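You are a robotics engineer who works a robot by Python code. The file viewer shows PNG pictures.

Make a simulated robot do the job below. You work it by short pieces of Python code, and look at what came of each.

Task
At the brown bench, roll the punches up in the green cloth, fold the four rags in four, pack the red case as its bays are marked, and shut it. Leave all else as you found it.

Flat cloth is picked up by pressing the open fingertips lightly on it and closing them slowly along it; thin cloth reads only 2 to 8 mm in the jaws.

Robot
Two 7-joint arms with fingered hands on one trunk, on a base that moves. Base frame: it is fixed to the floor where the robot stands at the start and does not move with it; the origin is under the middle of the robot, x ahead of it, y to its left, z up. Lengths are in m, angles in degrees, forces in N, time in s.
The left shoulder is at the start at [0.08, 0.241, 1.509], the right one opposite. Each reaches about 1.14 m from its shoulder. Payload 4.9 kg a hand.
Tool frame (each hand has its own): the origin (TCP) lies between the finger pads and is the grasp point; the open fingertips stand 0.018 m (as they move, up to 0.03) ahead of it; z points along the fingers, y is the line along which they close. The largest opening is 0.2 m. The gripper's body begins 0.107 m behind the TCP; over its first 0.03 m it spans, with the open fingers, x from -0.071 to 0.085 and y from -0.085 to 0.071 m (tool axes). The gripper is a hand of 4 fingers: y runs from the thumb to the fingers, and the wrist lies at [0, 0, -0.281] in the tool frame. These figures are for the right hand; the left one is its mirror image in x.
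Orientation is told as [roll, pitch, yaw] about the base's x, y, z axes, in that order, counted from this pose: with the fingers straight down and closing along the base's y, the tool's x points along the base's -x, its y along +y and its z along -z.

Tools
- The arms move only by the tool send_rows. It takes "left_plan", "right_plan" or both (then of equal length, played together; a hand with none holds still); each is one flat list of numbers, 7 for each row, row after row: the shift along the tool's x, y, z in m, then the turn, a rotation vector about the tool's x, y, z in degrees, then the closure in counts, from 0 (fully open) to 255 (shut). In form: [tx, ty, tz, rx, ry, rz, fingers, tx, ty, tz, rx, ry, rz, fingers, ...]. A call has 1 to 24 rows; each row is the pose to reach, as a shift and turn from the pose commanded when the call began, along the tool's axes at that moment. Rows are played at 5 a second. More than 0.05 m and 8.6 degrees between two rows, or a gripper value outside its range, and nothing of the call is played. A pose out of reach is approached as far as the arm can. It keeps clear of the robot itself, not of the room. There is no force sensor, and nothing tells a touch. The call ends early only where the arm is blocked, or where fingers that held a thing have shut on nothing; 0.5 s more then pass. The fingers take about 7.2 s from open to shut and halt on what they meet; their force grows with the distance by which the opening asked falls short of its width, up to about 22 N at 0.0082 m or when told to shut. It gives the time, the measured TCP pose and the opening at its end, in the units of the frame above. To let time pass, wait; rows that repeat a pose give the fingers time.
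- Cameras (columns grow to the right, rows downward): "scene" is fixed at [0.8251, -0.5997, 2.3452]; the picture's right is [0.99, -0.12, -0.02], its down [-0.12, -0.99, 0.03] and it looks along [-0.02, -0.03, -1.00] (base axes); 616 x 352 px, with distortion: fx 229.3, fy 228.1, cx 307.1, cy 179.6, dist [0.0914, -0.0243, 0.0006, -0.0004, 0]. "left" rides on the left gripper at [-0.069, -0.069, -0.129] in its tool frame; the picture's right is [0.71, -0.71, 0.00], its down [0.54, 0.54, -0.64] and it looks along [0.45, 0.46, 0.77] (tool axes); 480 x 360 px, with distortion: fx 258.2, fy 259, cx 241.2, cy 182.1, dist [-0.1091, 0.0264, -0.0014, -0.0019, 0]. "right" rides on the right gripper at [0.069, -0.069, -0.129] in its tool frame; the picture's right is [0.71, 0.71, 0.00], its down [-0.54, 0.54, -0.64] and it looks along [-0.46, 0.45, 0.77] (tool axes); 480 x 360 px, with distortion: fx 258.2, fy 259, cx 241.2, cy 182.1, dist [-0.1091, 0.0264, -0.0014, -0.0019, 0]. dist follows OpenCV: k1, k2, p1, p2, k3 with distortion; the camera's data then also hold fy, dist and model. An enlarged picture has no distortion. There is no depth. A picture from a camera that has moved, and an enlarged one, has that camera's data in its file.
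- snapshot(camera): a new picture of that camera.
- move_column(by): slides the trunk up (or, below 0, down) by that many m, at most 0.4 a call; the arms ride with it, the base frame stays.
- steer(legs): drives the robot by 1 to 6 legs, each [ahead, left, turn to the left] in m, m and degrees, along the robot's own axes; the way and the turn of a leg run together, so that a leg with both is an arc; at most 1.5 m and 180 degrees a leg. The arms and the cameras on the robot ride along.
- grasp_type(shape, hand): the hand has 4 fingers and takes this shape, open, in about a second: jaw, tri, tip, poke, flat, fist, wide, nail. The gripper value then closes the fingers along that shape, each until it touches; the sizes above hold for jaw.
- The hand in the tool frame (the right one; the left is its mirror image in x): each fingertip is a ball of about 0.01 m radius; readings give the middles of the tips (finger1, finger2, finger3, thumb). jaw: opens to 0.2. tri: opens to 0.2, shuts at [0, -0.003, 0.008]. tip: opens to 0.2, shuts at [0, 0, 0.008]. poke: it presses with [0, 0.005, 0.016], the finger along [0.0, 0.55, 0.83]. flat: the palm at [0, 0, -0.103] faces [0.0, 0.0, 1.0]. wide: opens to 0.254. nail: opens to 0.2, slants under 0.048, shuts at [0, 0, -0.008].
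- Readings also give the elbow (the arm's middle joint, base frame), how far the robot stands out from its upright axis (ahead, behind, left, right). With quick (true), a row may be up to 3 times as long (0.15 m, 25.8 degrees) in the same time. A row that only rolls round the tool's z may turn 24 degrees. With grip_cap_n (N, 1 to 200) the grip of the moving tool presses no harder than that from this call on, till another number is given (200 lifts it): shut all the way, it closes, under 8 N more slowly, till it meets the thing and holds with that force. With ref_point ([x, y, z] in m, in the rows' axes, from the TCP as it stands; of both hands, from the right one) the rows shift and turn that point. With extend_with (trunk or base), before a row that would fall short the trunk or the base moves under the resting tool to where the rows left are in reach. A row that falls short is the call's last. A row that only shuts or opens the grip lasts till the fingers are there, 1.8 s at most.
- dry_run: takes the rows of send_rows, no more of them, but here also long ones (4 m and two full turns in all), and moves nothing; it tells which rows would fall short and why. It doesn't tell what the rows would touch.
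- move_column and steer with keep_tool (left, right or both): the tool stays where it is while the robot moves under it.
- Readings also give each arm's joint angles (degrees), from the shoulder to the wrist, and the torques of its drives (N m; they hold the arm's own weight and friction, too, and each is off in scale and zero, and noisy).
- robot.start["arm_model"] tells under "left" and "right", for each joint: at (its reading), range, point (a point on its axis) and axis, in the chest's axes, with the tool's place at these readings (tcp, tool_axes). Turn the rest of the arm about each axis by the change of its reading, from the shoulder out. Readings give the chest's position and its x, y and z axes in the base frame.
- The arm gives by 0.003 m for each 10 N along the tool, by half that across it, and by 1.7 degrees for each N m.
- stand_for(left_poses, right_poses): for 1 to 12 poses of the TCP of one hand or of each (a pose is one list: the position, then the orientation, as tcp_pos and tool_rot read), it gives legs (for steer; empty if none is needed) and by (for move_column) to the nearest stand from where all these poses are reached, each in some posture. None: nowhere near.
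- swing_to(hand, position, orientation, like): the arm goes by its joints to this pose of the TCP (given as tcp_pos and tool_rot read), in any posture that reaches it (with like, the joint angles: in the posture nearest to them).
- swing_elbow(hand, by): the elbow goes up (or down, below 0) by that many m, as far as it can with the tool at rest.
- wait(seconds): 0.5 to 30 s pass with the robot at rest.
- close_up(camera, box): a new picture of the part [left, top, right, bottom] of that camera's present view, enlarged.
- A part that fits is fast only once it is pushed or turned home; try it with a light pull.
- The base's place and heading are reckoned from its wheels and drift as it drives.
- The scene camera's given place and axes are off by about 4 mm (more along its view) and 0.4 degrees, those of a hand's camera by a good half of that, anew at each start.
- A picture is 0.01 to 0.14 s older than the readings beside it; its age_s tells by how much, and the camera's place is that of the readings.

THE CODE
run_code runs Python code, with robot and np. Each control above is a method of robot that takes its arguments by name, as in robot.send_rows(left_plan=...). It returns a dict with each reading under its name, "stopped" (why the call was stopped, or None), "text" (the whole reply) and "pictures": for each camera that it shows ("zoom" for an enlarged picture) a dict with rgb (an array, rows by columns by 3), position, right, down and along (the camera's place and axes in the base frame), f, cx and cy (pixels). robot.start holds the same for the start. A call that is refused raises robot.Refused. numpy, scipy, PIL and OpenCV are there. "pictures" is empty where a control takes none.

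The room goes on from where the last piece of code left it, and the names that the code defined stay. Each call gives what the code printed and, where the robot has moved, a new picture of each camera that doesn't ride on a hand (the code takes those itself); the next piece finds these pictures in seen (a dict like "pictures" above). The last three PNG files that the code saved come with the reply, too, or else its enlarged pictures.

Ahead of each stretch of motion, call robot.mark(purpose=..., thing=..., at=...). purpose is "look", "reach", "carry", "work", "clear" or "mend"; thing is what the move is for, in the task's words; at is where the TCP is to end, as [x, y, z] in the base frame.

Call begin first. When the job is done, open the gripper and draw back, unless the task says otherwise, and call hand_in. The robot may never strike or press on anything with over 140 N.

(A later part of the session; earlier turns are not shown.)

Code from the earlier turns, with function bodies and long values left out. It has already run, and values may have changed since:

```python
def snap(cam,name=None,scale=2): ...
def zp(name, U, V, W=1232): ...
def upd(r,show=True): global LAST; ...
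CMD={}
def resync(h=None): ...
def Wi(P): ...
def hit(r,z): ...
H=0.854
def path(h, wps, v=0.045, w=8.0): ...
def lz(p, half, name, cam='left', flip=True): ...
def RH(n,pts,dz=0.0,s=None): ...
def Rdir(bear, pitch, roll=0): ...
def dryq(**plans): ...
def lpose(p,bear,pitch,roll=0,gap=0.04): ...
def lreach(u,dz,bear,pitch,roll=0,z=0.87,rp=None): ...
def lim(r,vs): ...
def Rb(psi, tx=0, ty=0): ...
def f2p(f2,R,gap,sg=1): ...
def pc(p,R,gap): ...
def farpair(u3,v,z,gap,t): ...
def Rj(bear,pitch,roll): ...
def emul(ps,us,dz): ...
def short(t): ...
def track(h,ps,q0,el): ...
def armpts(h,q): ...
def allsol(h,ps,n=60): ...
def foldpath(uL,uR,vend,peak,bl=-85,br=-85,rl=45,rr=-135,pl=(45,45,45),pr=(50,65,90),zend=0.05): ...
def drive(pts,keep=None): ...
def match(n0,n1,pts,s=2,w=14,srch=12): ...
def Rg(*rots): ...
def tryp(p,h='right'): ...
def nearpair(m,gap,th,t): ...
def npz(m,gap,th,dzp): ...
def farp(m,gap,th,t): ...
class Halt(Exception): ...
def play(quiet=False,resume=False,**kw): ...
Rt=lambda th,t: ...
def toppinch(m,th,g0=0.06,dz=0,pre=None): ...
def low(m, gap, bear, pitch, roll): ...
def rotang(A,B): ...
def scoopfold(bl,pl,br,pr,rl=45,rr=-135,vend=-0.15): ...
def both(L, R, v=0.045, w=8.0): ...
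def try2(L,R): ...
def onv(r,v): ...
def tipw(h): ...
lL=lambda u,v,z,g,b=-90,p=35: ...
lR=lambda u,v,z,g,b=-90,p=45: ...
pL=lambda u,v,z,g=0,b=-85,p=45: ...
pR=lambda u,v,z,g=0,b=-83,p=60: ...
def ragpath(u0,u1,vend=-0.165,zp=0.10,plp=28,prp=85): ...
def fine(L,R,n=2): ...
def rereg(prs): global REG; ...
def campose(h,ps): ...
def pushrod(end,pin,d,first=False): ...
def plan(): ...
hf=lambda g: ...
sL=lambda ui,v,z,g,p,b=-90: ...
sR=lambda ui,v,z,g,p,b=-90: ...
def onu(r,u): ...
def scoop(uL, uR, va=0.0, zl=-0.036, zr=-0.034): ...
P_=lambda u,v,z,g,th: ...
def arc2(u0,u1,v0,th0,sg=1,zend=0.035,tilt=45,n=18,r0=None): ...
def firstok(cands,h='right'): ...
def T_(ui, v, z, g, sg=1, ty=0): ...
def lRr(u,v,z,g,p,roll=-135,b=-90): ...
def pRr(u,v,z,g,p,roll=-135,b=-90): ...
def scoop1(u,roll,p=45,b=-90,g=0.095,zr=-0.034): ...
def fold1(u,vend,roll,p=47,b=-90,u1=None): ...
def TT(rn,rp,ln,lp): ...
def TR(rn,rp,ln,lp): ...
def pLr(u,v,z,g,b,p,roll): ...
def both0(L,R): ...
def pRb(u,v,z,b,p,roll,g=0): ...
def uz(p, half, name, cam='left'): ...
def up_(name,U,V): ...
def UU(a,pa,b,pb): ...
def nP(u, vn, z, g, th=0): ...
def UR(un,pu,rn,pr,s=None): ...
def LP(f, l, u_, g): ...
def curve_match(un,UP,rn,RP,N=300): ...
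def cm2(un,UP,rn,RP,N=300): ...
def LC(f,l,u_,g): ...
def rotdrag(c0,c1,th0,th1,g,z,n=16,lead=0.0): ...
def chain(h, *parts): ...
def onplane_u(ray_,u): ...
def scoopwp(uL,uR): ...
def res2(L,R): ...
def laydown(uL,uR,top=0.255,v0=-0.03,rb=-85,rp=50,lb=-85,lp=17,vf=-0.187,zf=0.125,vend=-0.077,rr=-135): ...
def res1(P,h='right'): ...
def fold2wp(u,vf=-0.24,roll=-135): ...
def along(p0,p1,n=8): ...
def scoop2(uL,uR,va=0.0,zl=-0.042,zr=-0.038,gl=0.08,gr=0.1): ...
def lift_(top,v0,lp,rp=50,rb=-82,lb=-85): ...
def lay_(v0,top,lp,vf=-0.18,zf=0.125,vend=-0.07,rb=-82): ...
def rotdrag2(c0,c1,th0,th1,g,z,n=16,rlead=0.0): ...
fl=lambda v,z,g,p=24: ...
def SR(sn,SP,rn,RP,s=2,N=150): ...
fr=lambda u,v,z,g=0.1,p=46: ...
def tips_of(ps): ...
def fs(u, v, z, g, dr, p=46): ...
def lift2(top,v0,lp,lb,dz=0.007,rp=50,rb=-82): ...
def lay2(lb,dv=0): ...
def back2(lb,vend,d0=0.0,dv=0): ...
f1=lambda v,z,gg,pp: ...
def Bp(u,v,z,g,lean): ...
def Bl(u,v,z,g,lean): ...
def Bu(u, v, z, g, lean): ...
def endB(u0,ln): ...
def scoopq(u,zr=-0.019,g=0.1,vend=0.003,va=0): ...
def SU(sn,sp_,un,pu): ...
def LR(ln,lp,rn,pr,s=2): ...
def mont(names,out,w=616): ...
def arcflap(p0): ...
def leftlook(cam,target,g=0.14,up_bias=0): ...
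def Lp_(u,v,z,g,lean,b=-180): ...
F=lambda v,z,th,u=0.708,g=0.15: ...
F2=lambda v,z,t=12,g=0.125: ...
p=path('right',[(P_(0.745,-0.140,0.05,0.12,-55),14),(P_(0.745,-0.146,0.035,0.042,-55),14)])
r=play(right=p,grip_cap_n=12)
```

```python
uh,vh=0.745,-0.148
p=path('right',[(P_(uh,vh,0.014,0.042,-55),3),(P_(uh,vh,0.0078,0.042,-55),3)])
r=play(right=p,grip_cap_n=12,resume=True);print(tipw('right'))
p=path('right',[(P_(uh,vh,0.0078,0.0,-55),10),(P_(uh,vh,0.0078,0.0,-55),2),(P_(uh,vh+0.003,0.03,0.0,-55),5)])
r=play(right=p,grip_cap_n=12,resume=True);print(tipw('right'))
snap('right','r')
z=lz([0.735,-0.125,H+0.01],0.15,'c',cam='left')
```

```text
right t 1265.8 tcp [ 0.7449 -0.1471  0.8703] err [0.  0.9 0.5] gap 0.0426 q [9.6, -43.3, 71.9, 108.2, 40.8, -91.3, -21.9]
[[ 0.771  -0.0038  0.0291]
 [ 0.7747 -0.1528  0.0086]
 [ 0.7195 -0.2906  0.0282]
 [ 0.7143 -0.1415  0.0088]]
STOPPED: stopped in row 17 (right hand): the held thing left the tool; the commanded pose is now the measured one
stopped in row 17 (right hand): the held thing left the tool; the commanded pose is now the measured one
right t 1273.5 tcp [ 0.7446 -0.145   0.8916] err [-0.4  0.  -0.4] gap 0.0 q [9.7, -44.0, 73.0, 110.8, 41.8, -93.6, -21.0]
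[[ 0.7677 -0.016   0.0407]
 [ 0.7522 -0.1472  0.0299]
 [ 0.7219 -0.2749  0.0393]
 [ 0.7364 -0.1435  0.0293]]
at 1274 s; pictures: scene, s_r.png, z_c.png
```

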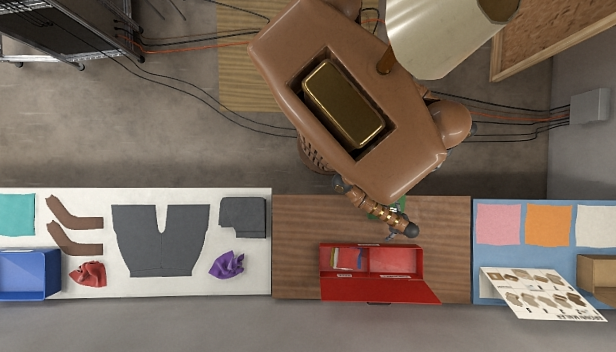

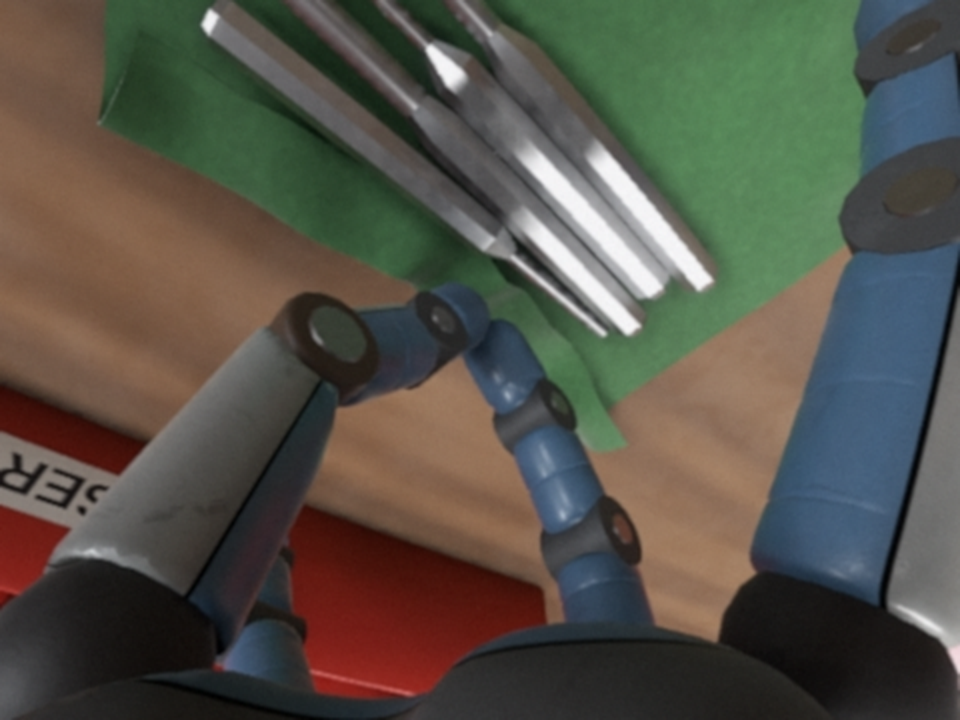

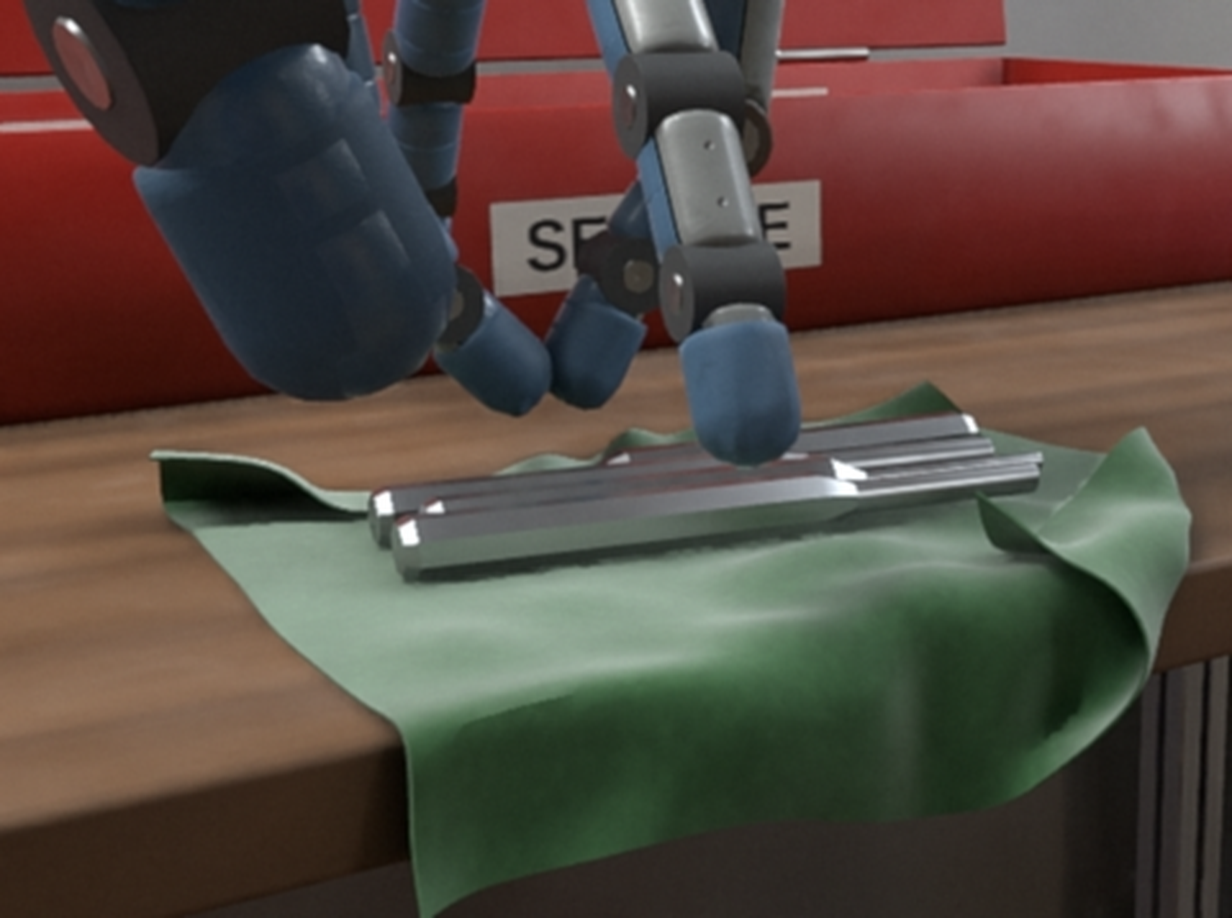

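```python
robot.mark(purpose='mend',thing='green cloth, edge of the inner flap',at=list(P_(0.745,-0.148,0.008,0.0,-55)[0]))
p=path('right',[(P_(uh,vh,0.022,0.06,-55),11),(P_(uh,vh,0.0065,0.06,-55),4),(P_(uh,vh,0.007,0.025,-55),8)])
r=play(right=p,grip_cap_n=20,resume=True);print(tipw('right'))
snap('right','r')
z=lz([0.745,-0.14,H+0.01],0.1,'c',cam='left')
```

```text
right t 1281.5 tcp [ 0.7447 -0.1479  0.8686] err [-0.3  0.1 -0.4] gap 0.024 q [9.5, -43.3, 71.9, 107.9, 40.8, -91.1, -22.0]
[[ 0.7688 -0.011   0.023 ]
 [ 0.7613 -0.1512  0.0085]
 [ 0.7193 -0.2861  0.0238]
 [ 0.7259 -0.1448  0.0096]]
at 1282 s; pictures: scene, s_r.png, z_c.png
```

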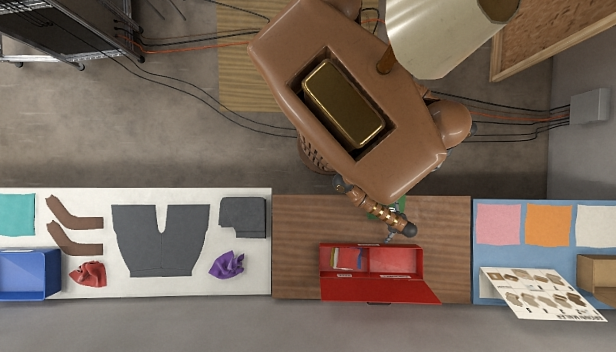

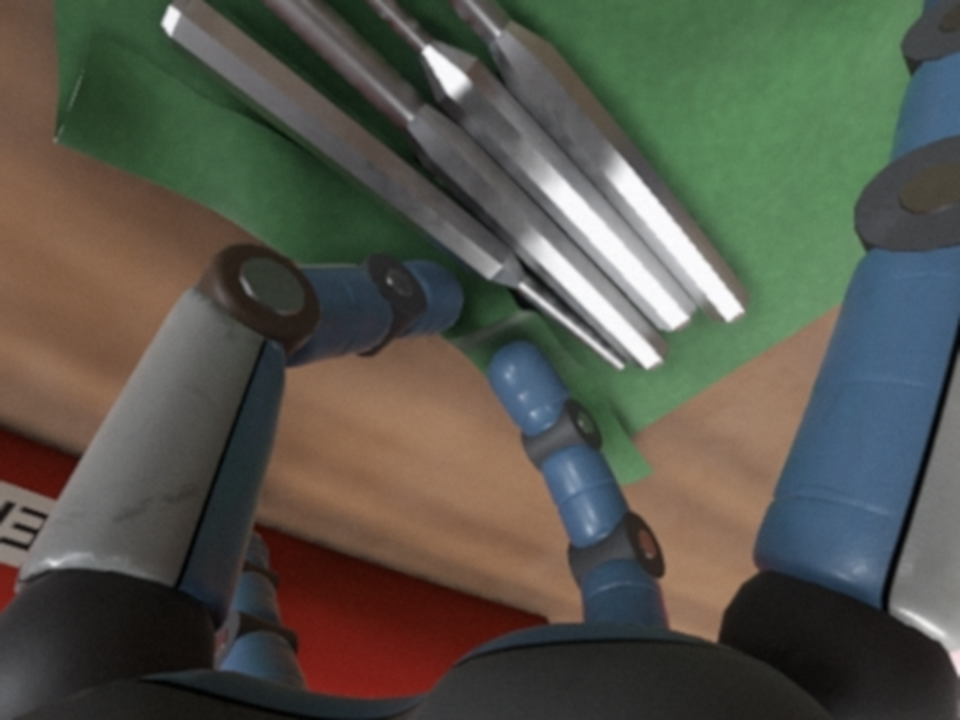

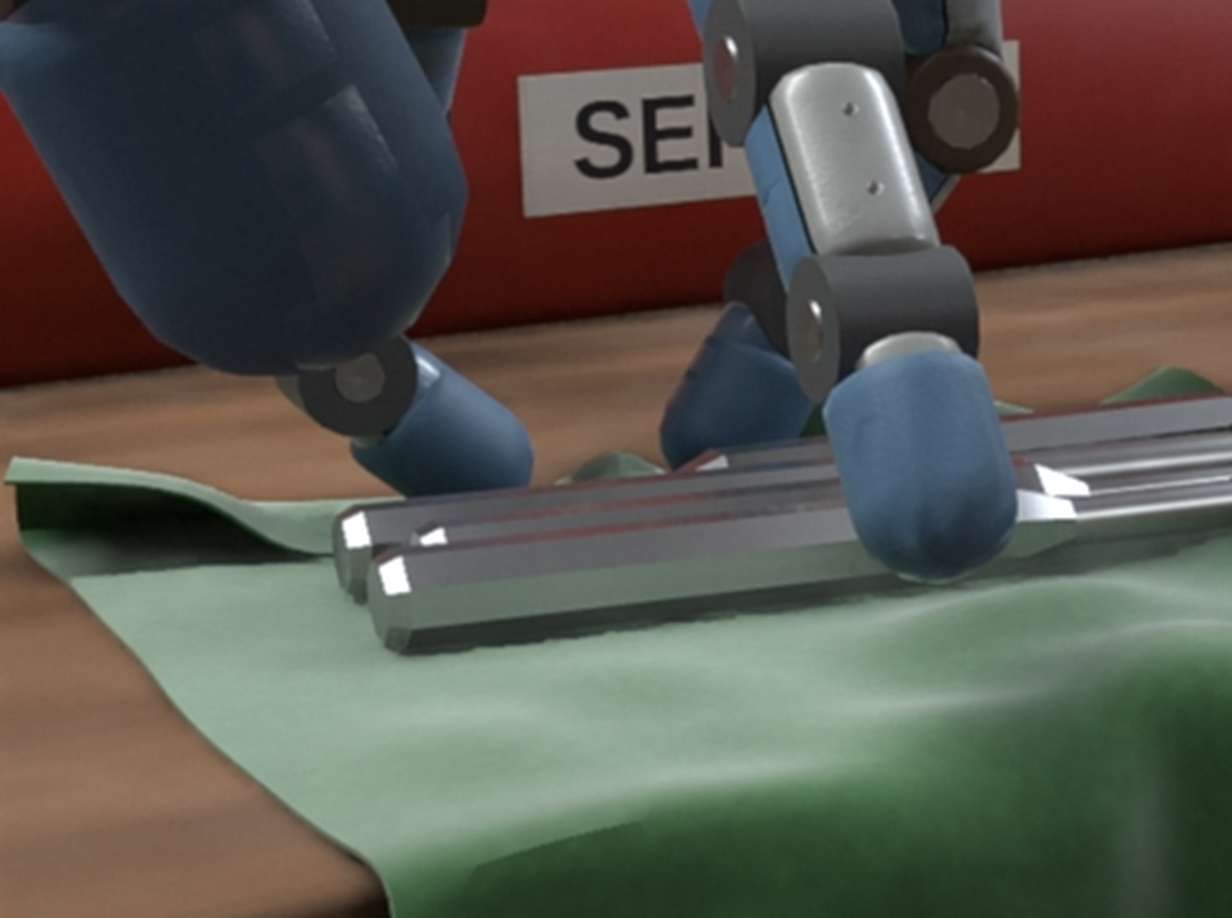

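```python
p=path('right',[(P_(uh,vh,0.016,0.03,-55),2),(P_(uh,vh,0.016,0.052,-55),5),(P_(uh,vh,0.0035,0.052,-55),4),(P_(uh,vh,0.003,0.018,-55),8)])
r=play(right=p,grip_cap_n=20,resume=True);print(tipw('right'))
snap('right','r')
z=lz([0.745,-0.14,H+0.01],0.1,'c',cam='left')
```

```text
right t 1287.6 tcp [ 0.7451 -0.1484  0.8677] err [ 0.  -0.4  2.7] gap 0.0189 q [9.4, -43.3, 71.9, 107.7, 40.7, -90.9, -22.0]
[[ 0.7701 -0.0078  0.0232]
 [ 0.7599 -0.1511  0.0072]
 [ 0.7197 -0.2866  0.0229]
 [ 0.7312 -0.1468  0.0078]]
at 1288 s; pictures: scene, s_r.png, z_c.png
```

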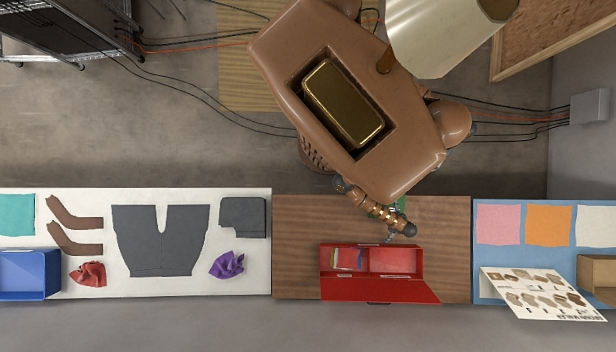

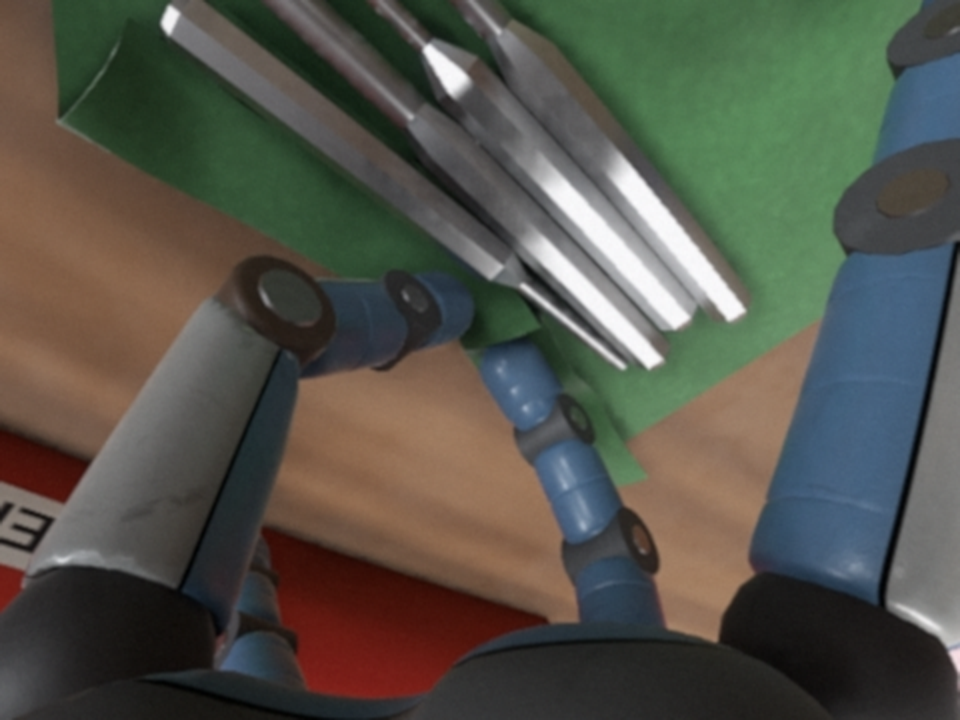

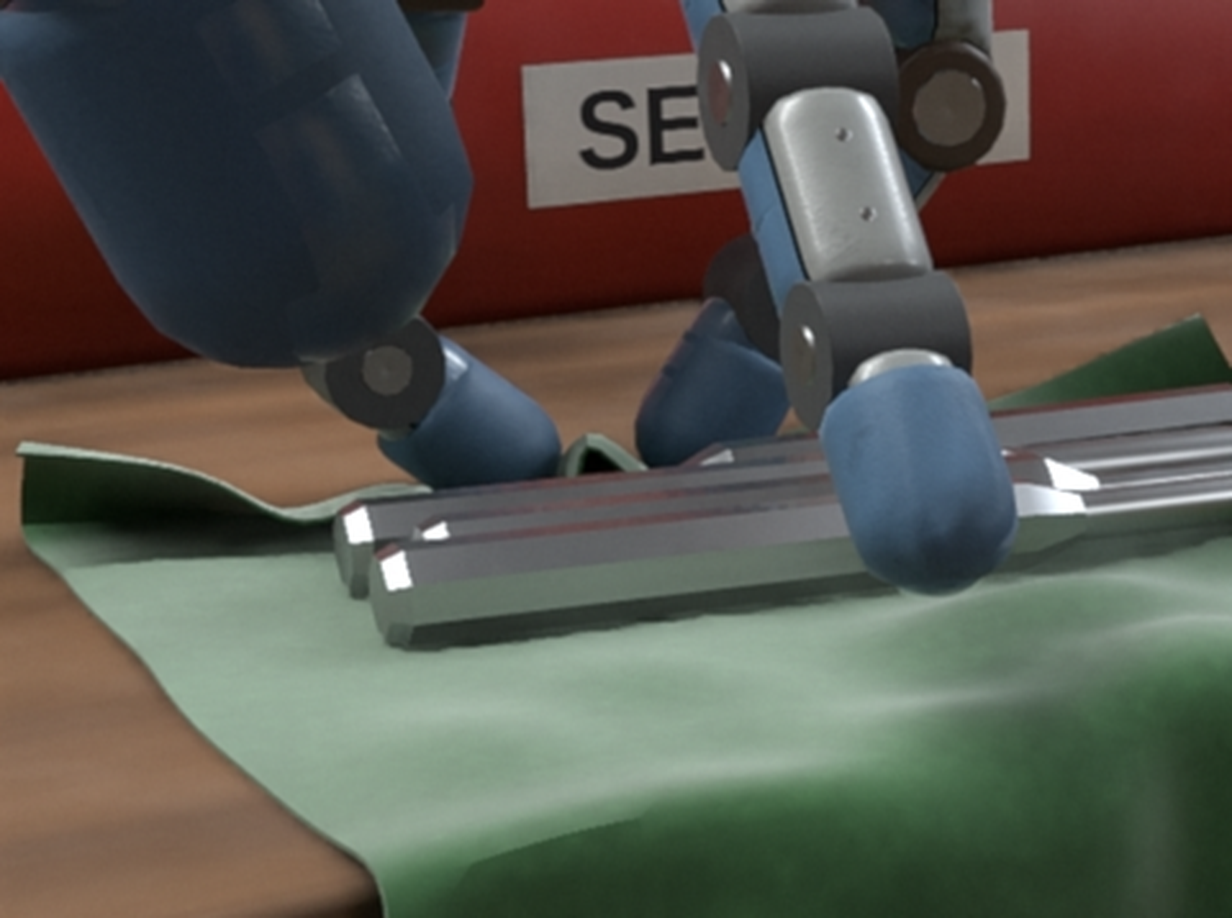

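```python
p=path('right',[(P_(uh+0.001,vh+0.002,0.003,0.0,-55),6),(P_(uh+0.001,vh+0.002,0.004,0.0,-55),2),(P_(uh+0.001,vh+0.003,0.018,0.0,-55),5)])
r=play(right=p,grip_cap_n=20,resume=True);print(tipw('right'))
snap('right','r')
z=lz([0.745,-0.14,H+0.01],0.1,'c',cam='left')
```

```text
right t 1291.2 tcp [ 0.7462 -0.1446  0.8799] err [ 0.2  0.3 -0.1] gap 0.0159 q [9.6, -43.6, 72.2, 109.6, 41.2, -92.4, -21.2]
[[ 0.7664 -0.03    0.0201]
 [ 0.7546 -0.1464  0.0232]
 [ 0.7254 -0.2589  0.0192]
 [ 0.7364 -0.1431  0.022 ]]
at 1291 s; pictures: scene, s_r.png, z_c.png
```

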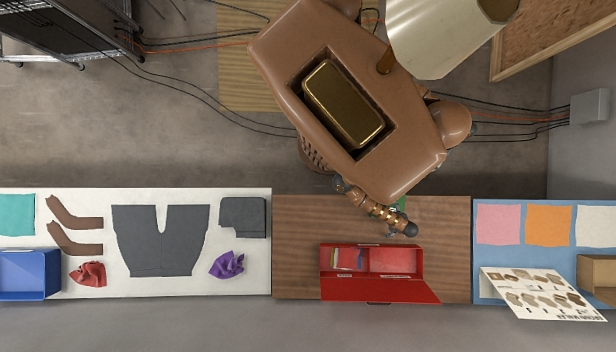

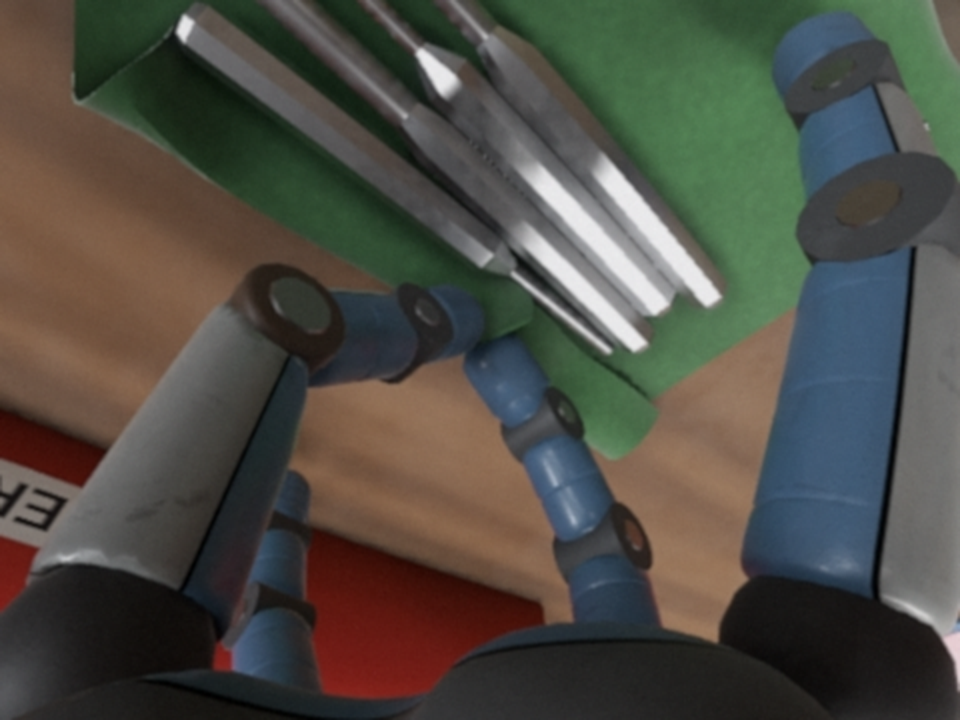

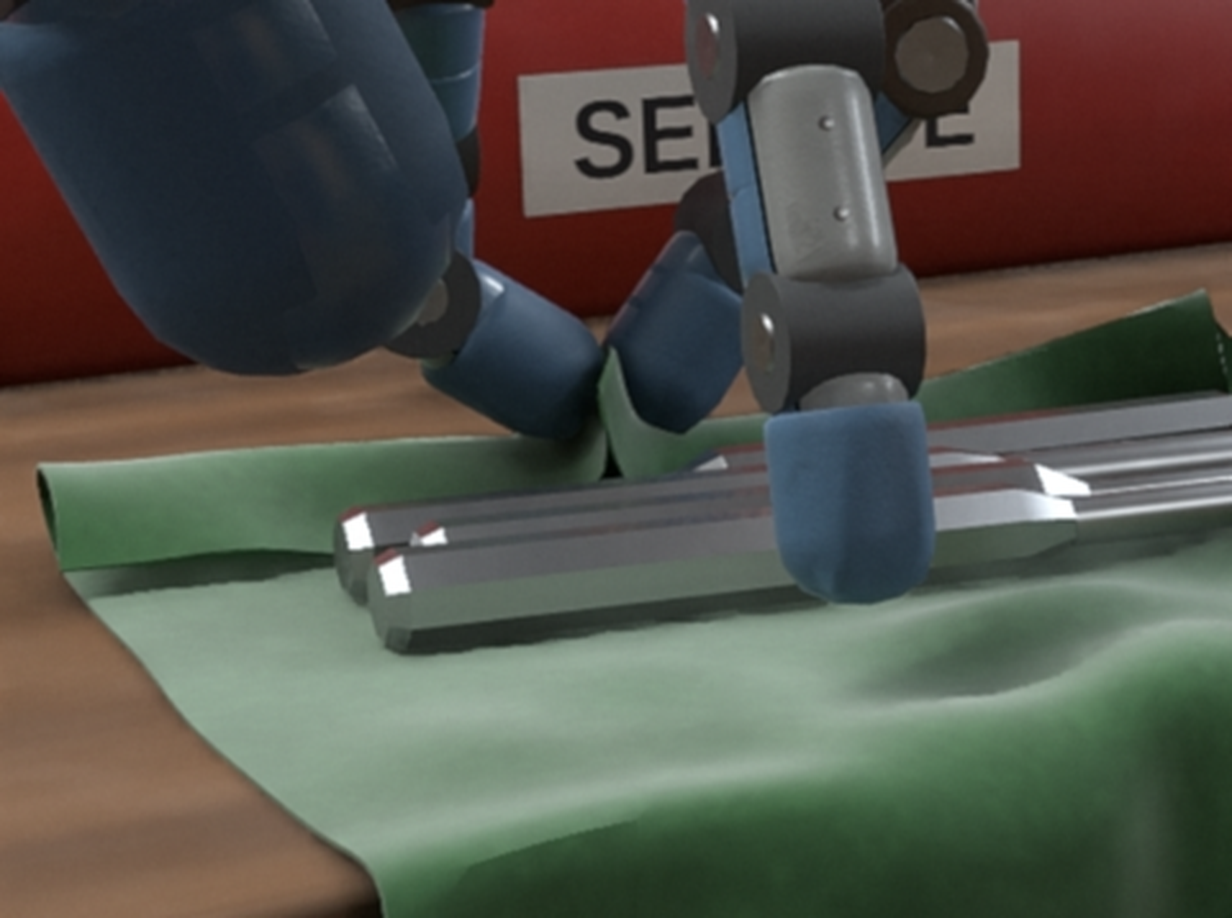

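```python
robot.mark(purpose='work',thing='green cloth: inner flap tightly over the punches',at=list(P_(0.745,-0.065,0.04,0.0,-50)[0]))
p=path('right',[(P_(0.744,-0.134,0.043,0.0,-54),5),(P_(0.744,-0.11,0.047,0.0,-52),4),(P_(0.744,-0.092,0.045,0.0,-51),4)])
r=play(right=p,grip_cap_n=20,resume=True)
snap('right','r')
z=lz([0.735,-0.11,H+0.01],0.15,'c',cam='left')
```

```text
right t 1294.2 tcp [ 0.7438 -0.0921  0.9072] err [-0.2 -0.   0.2] gap 0.0159 q [13.1, -48.5, 65.1, 119.5, 42.7, -92.6, -17.1]
at 1294 s; pictures: scene, s_r.png, z_c.png
```

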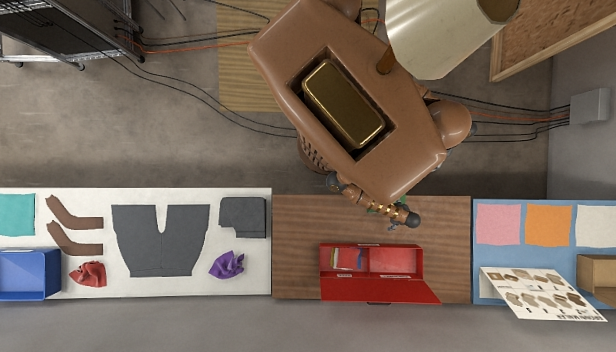

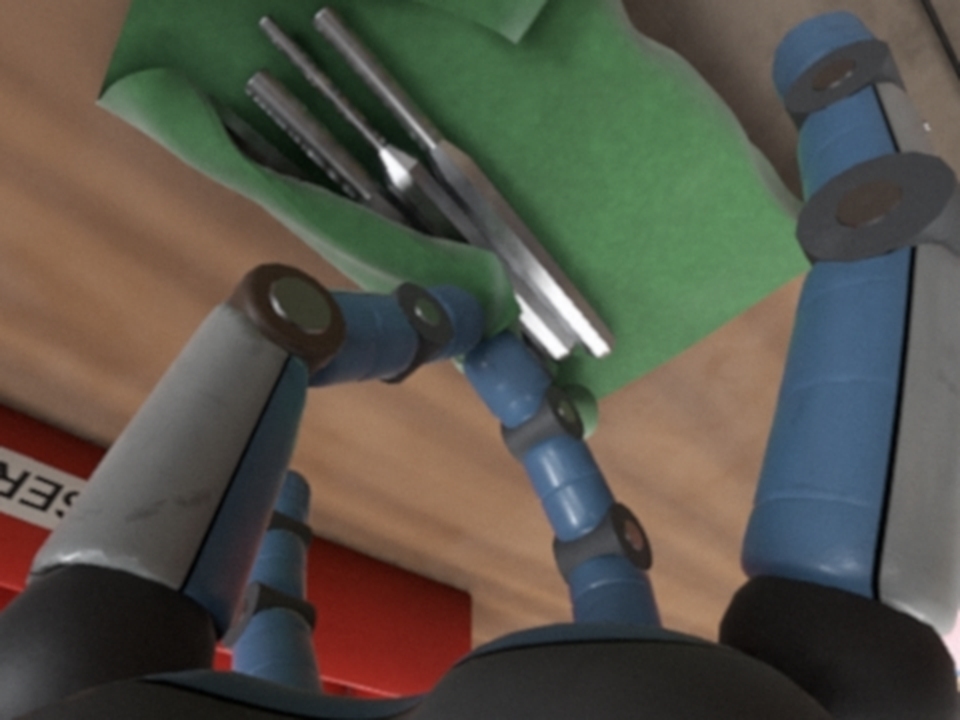

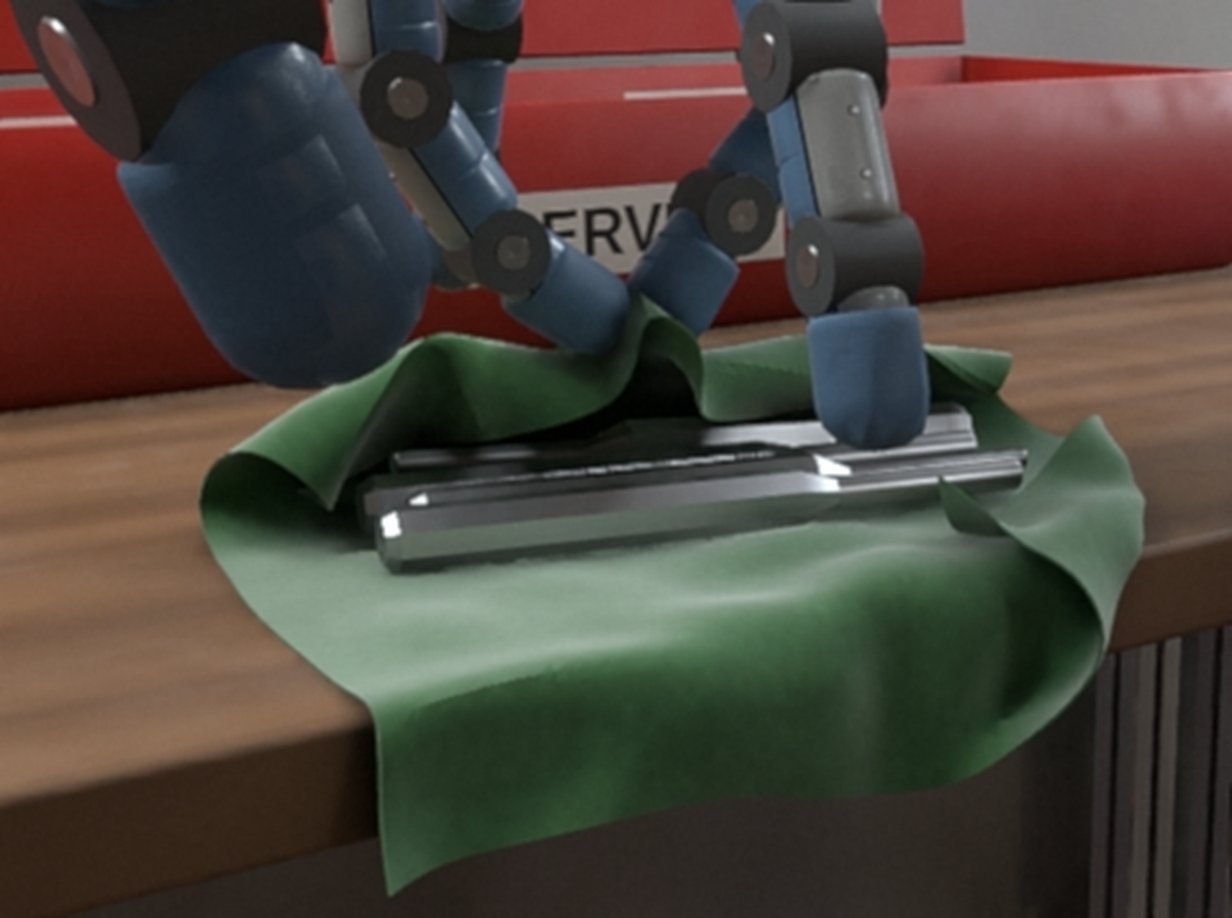

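```python
p=path('right',[(P_(0.732,-0.074,0.043,0.0,-50),5)])
r=play(right=p,grip_cap_n=20,resume=True)
snap('right','r')
z=lz([0.735,-0.11,H+0.01],0.15,'c',cam='left')
```

```text
right t 1295.8 tcp [ 0.7315 -0.0745  0.9051] err [-0.5 -0.4  0.1] gap 0.0159 q [14.9, -51.1, 61.5, 121.7, 42.9, -90.6, -16.0]
at 1296 s; pictures: scene, s_r.png, z_c.png
```

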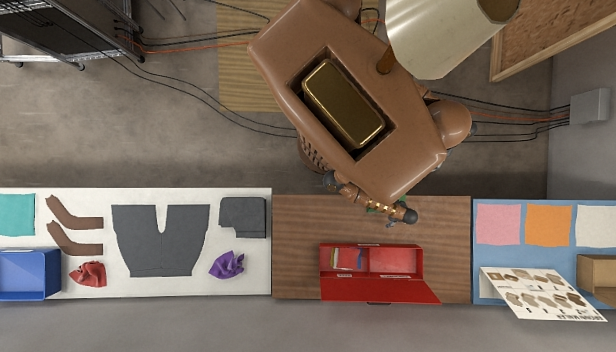

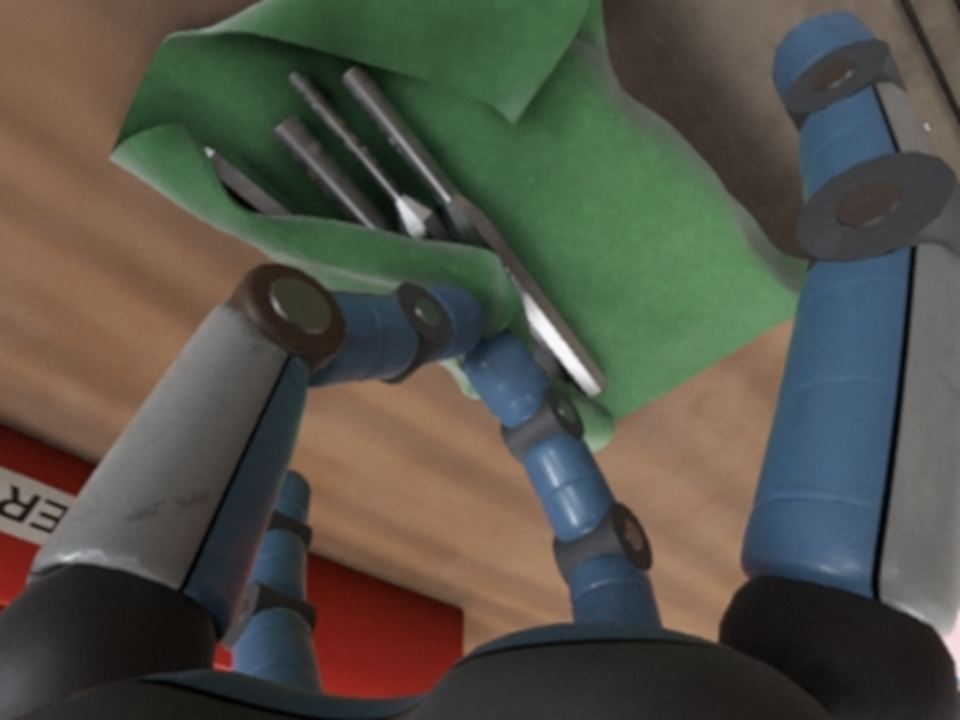

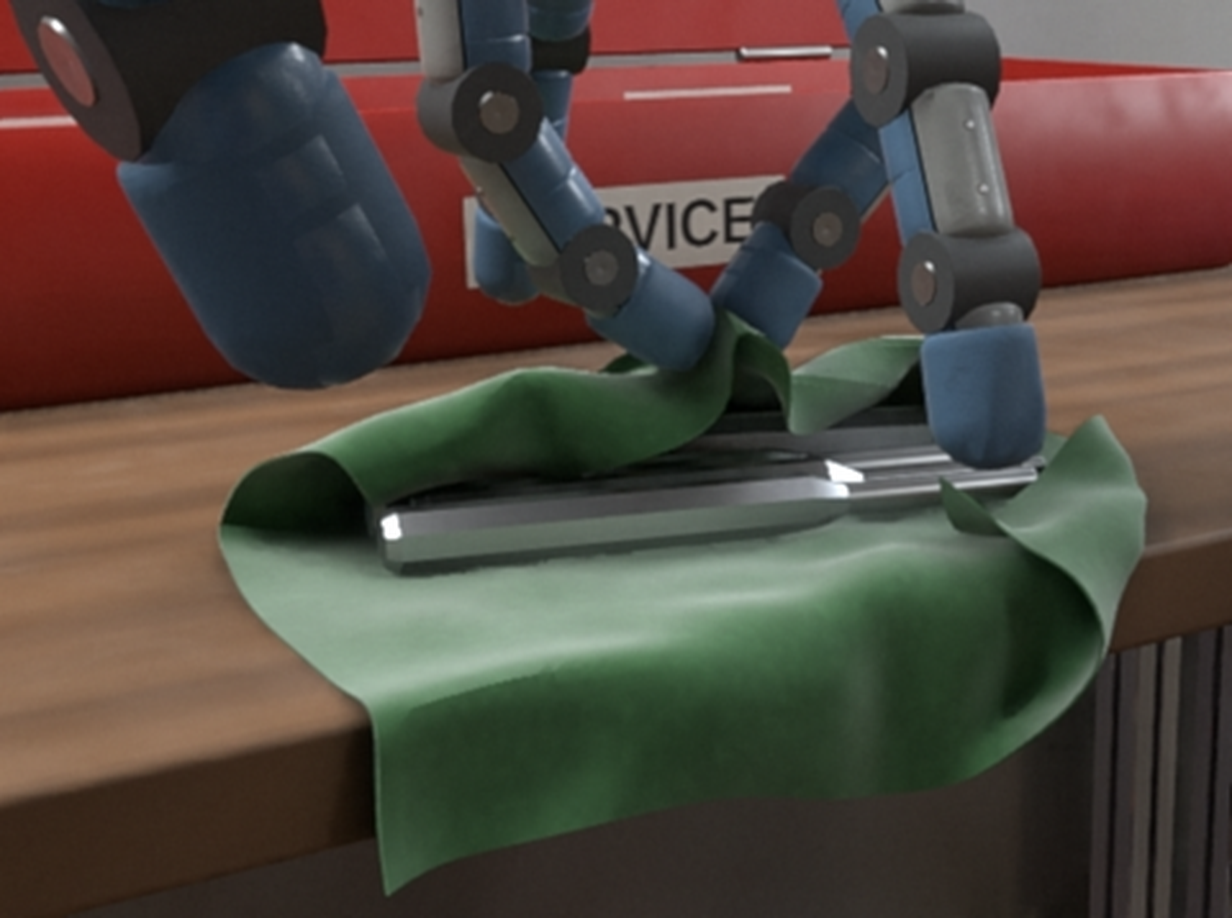

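```python
o=RH('r',[(212,155,0.012),(288,127,0.008),(297,78,0.008),(354,77,0.008),(595,385,0.008),(112,157,0.012),(185,130,0.02)],0,2)
p=path('right',[(P_(0.722,-0.056,0.038,0.0,-50),5)])
r=play(right=p,grip_cap_n=20,resume=True)
snap('right','r')
z=lz([0.735,-0.1,H+0.01],0.15,'c',cam='left')
```

```text
(212, 155, 0.012) [ 0.6339 -0.0945]
(288, 127, 0.008) [ 0.6493 -0.0726]
(297, 78, 0.008) [ 0.6446 -0.0577]
(354, 77, 0.008) [ 0.6582 -0.0466]
(595, 385, 0.008) [ 0.8072 -0.0853]
(112, 157, 0.012) [ 0.6066 -0.1163]
(185, 130, 0.02) [ 0.6258 -0.0878]
right t 1297.4 tcp [ 0.7223 -0.056   0.8998] err [ 0.3 -0.1 -0.2] gap 0.0159 q [14.2, -56.1, 57.0, 123.5, 44.1, -85.8, -11.5]
at 1297 s; pictures: scene, s_r.png, z_c.png
```

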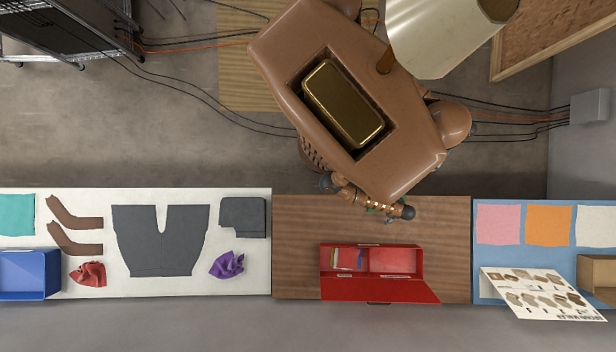

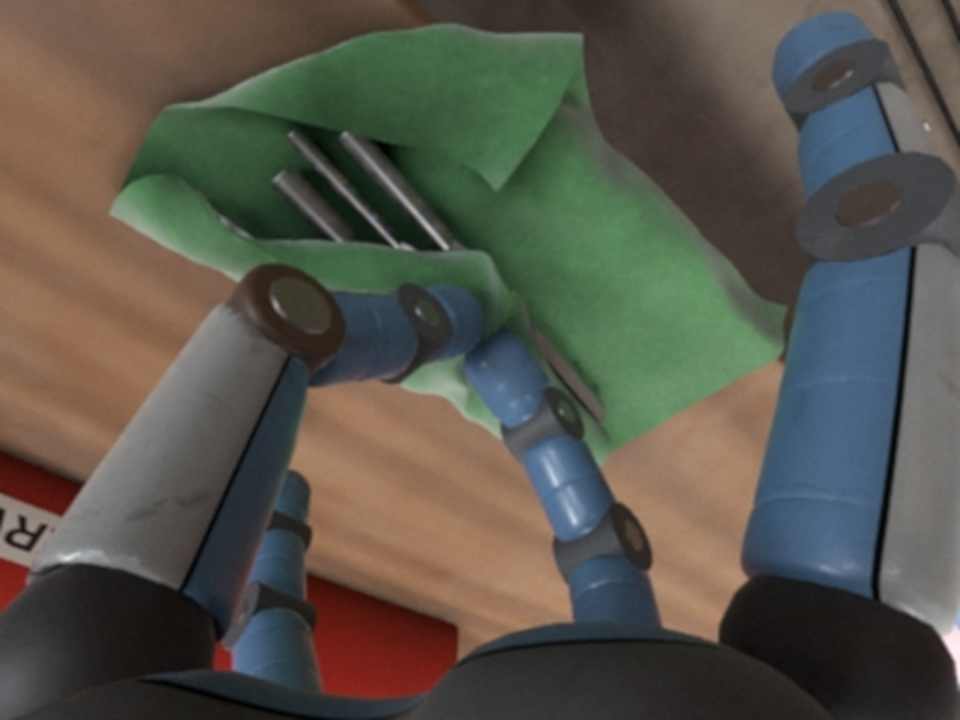

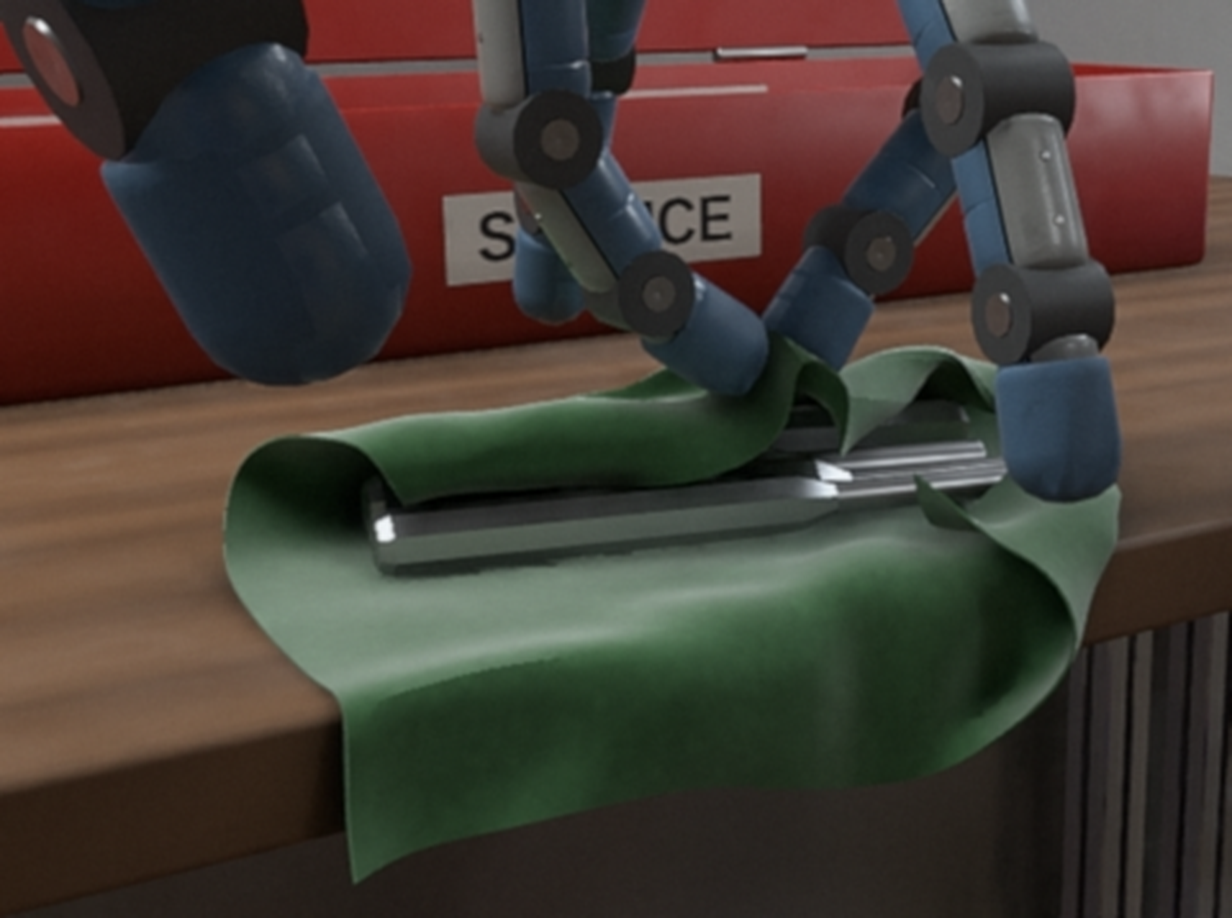

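```python
o=RH('r',[(280,180,0.008),(293,135,0.008),(345,137,0.008),(455,250,0.008),(603,415,0.008)],0,2)
for q in [(385,545,0.0075),(830,497,0.0075)]:print(q,Wi(hit(zp('c',q[0],q[1]),H+q[2])).round(4))
p=path('right',[(P_(0.728,-0.054,0.027,0.0,-55),3),(P_(0.735,-0.056,0.024,0.05,-57),10),(P_(0.735,-0.06,0.06,0.06,-57),3)])
r=play(right=p,grip_cap_n=20,resume=True)
snap('right','r')
z=lz([0.735,-0.1,H+0.01],0.15,'c',cam='left')
z=lz([0.70,-0.12,H],0.2,'a',cam='scene')
```

```text
(280, 180, 0.008) [ 0.6465 -0.0692]
(293, 135, 0.008) [ 0.6431 -0.0534]
(345, 137, 0.008) [ 0.6563 -0.0436]
(455, 250, 0.008) [ 0.7072 -0.0527]
(603, 415, 0.008) [ 0.811  -0.0747]
(385, 545, 0.0075) [ 0.8128 -0.0674  0.8615]
(830, 497, 0.0075) [ 0.7098 -0.0448  0.8615]
right t 1301.0 tcp [ 0.7351 -0.0603  0.9224] err [ 0.1 -0.3  0.4] gap 0.0597 q [13.6, -53.9, 60.7, 124.9, 44.9, -90.5, -4.9]
at 1301 s; pictures: scene, s_r.png, z_c.png, z_a.png
```

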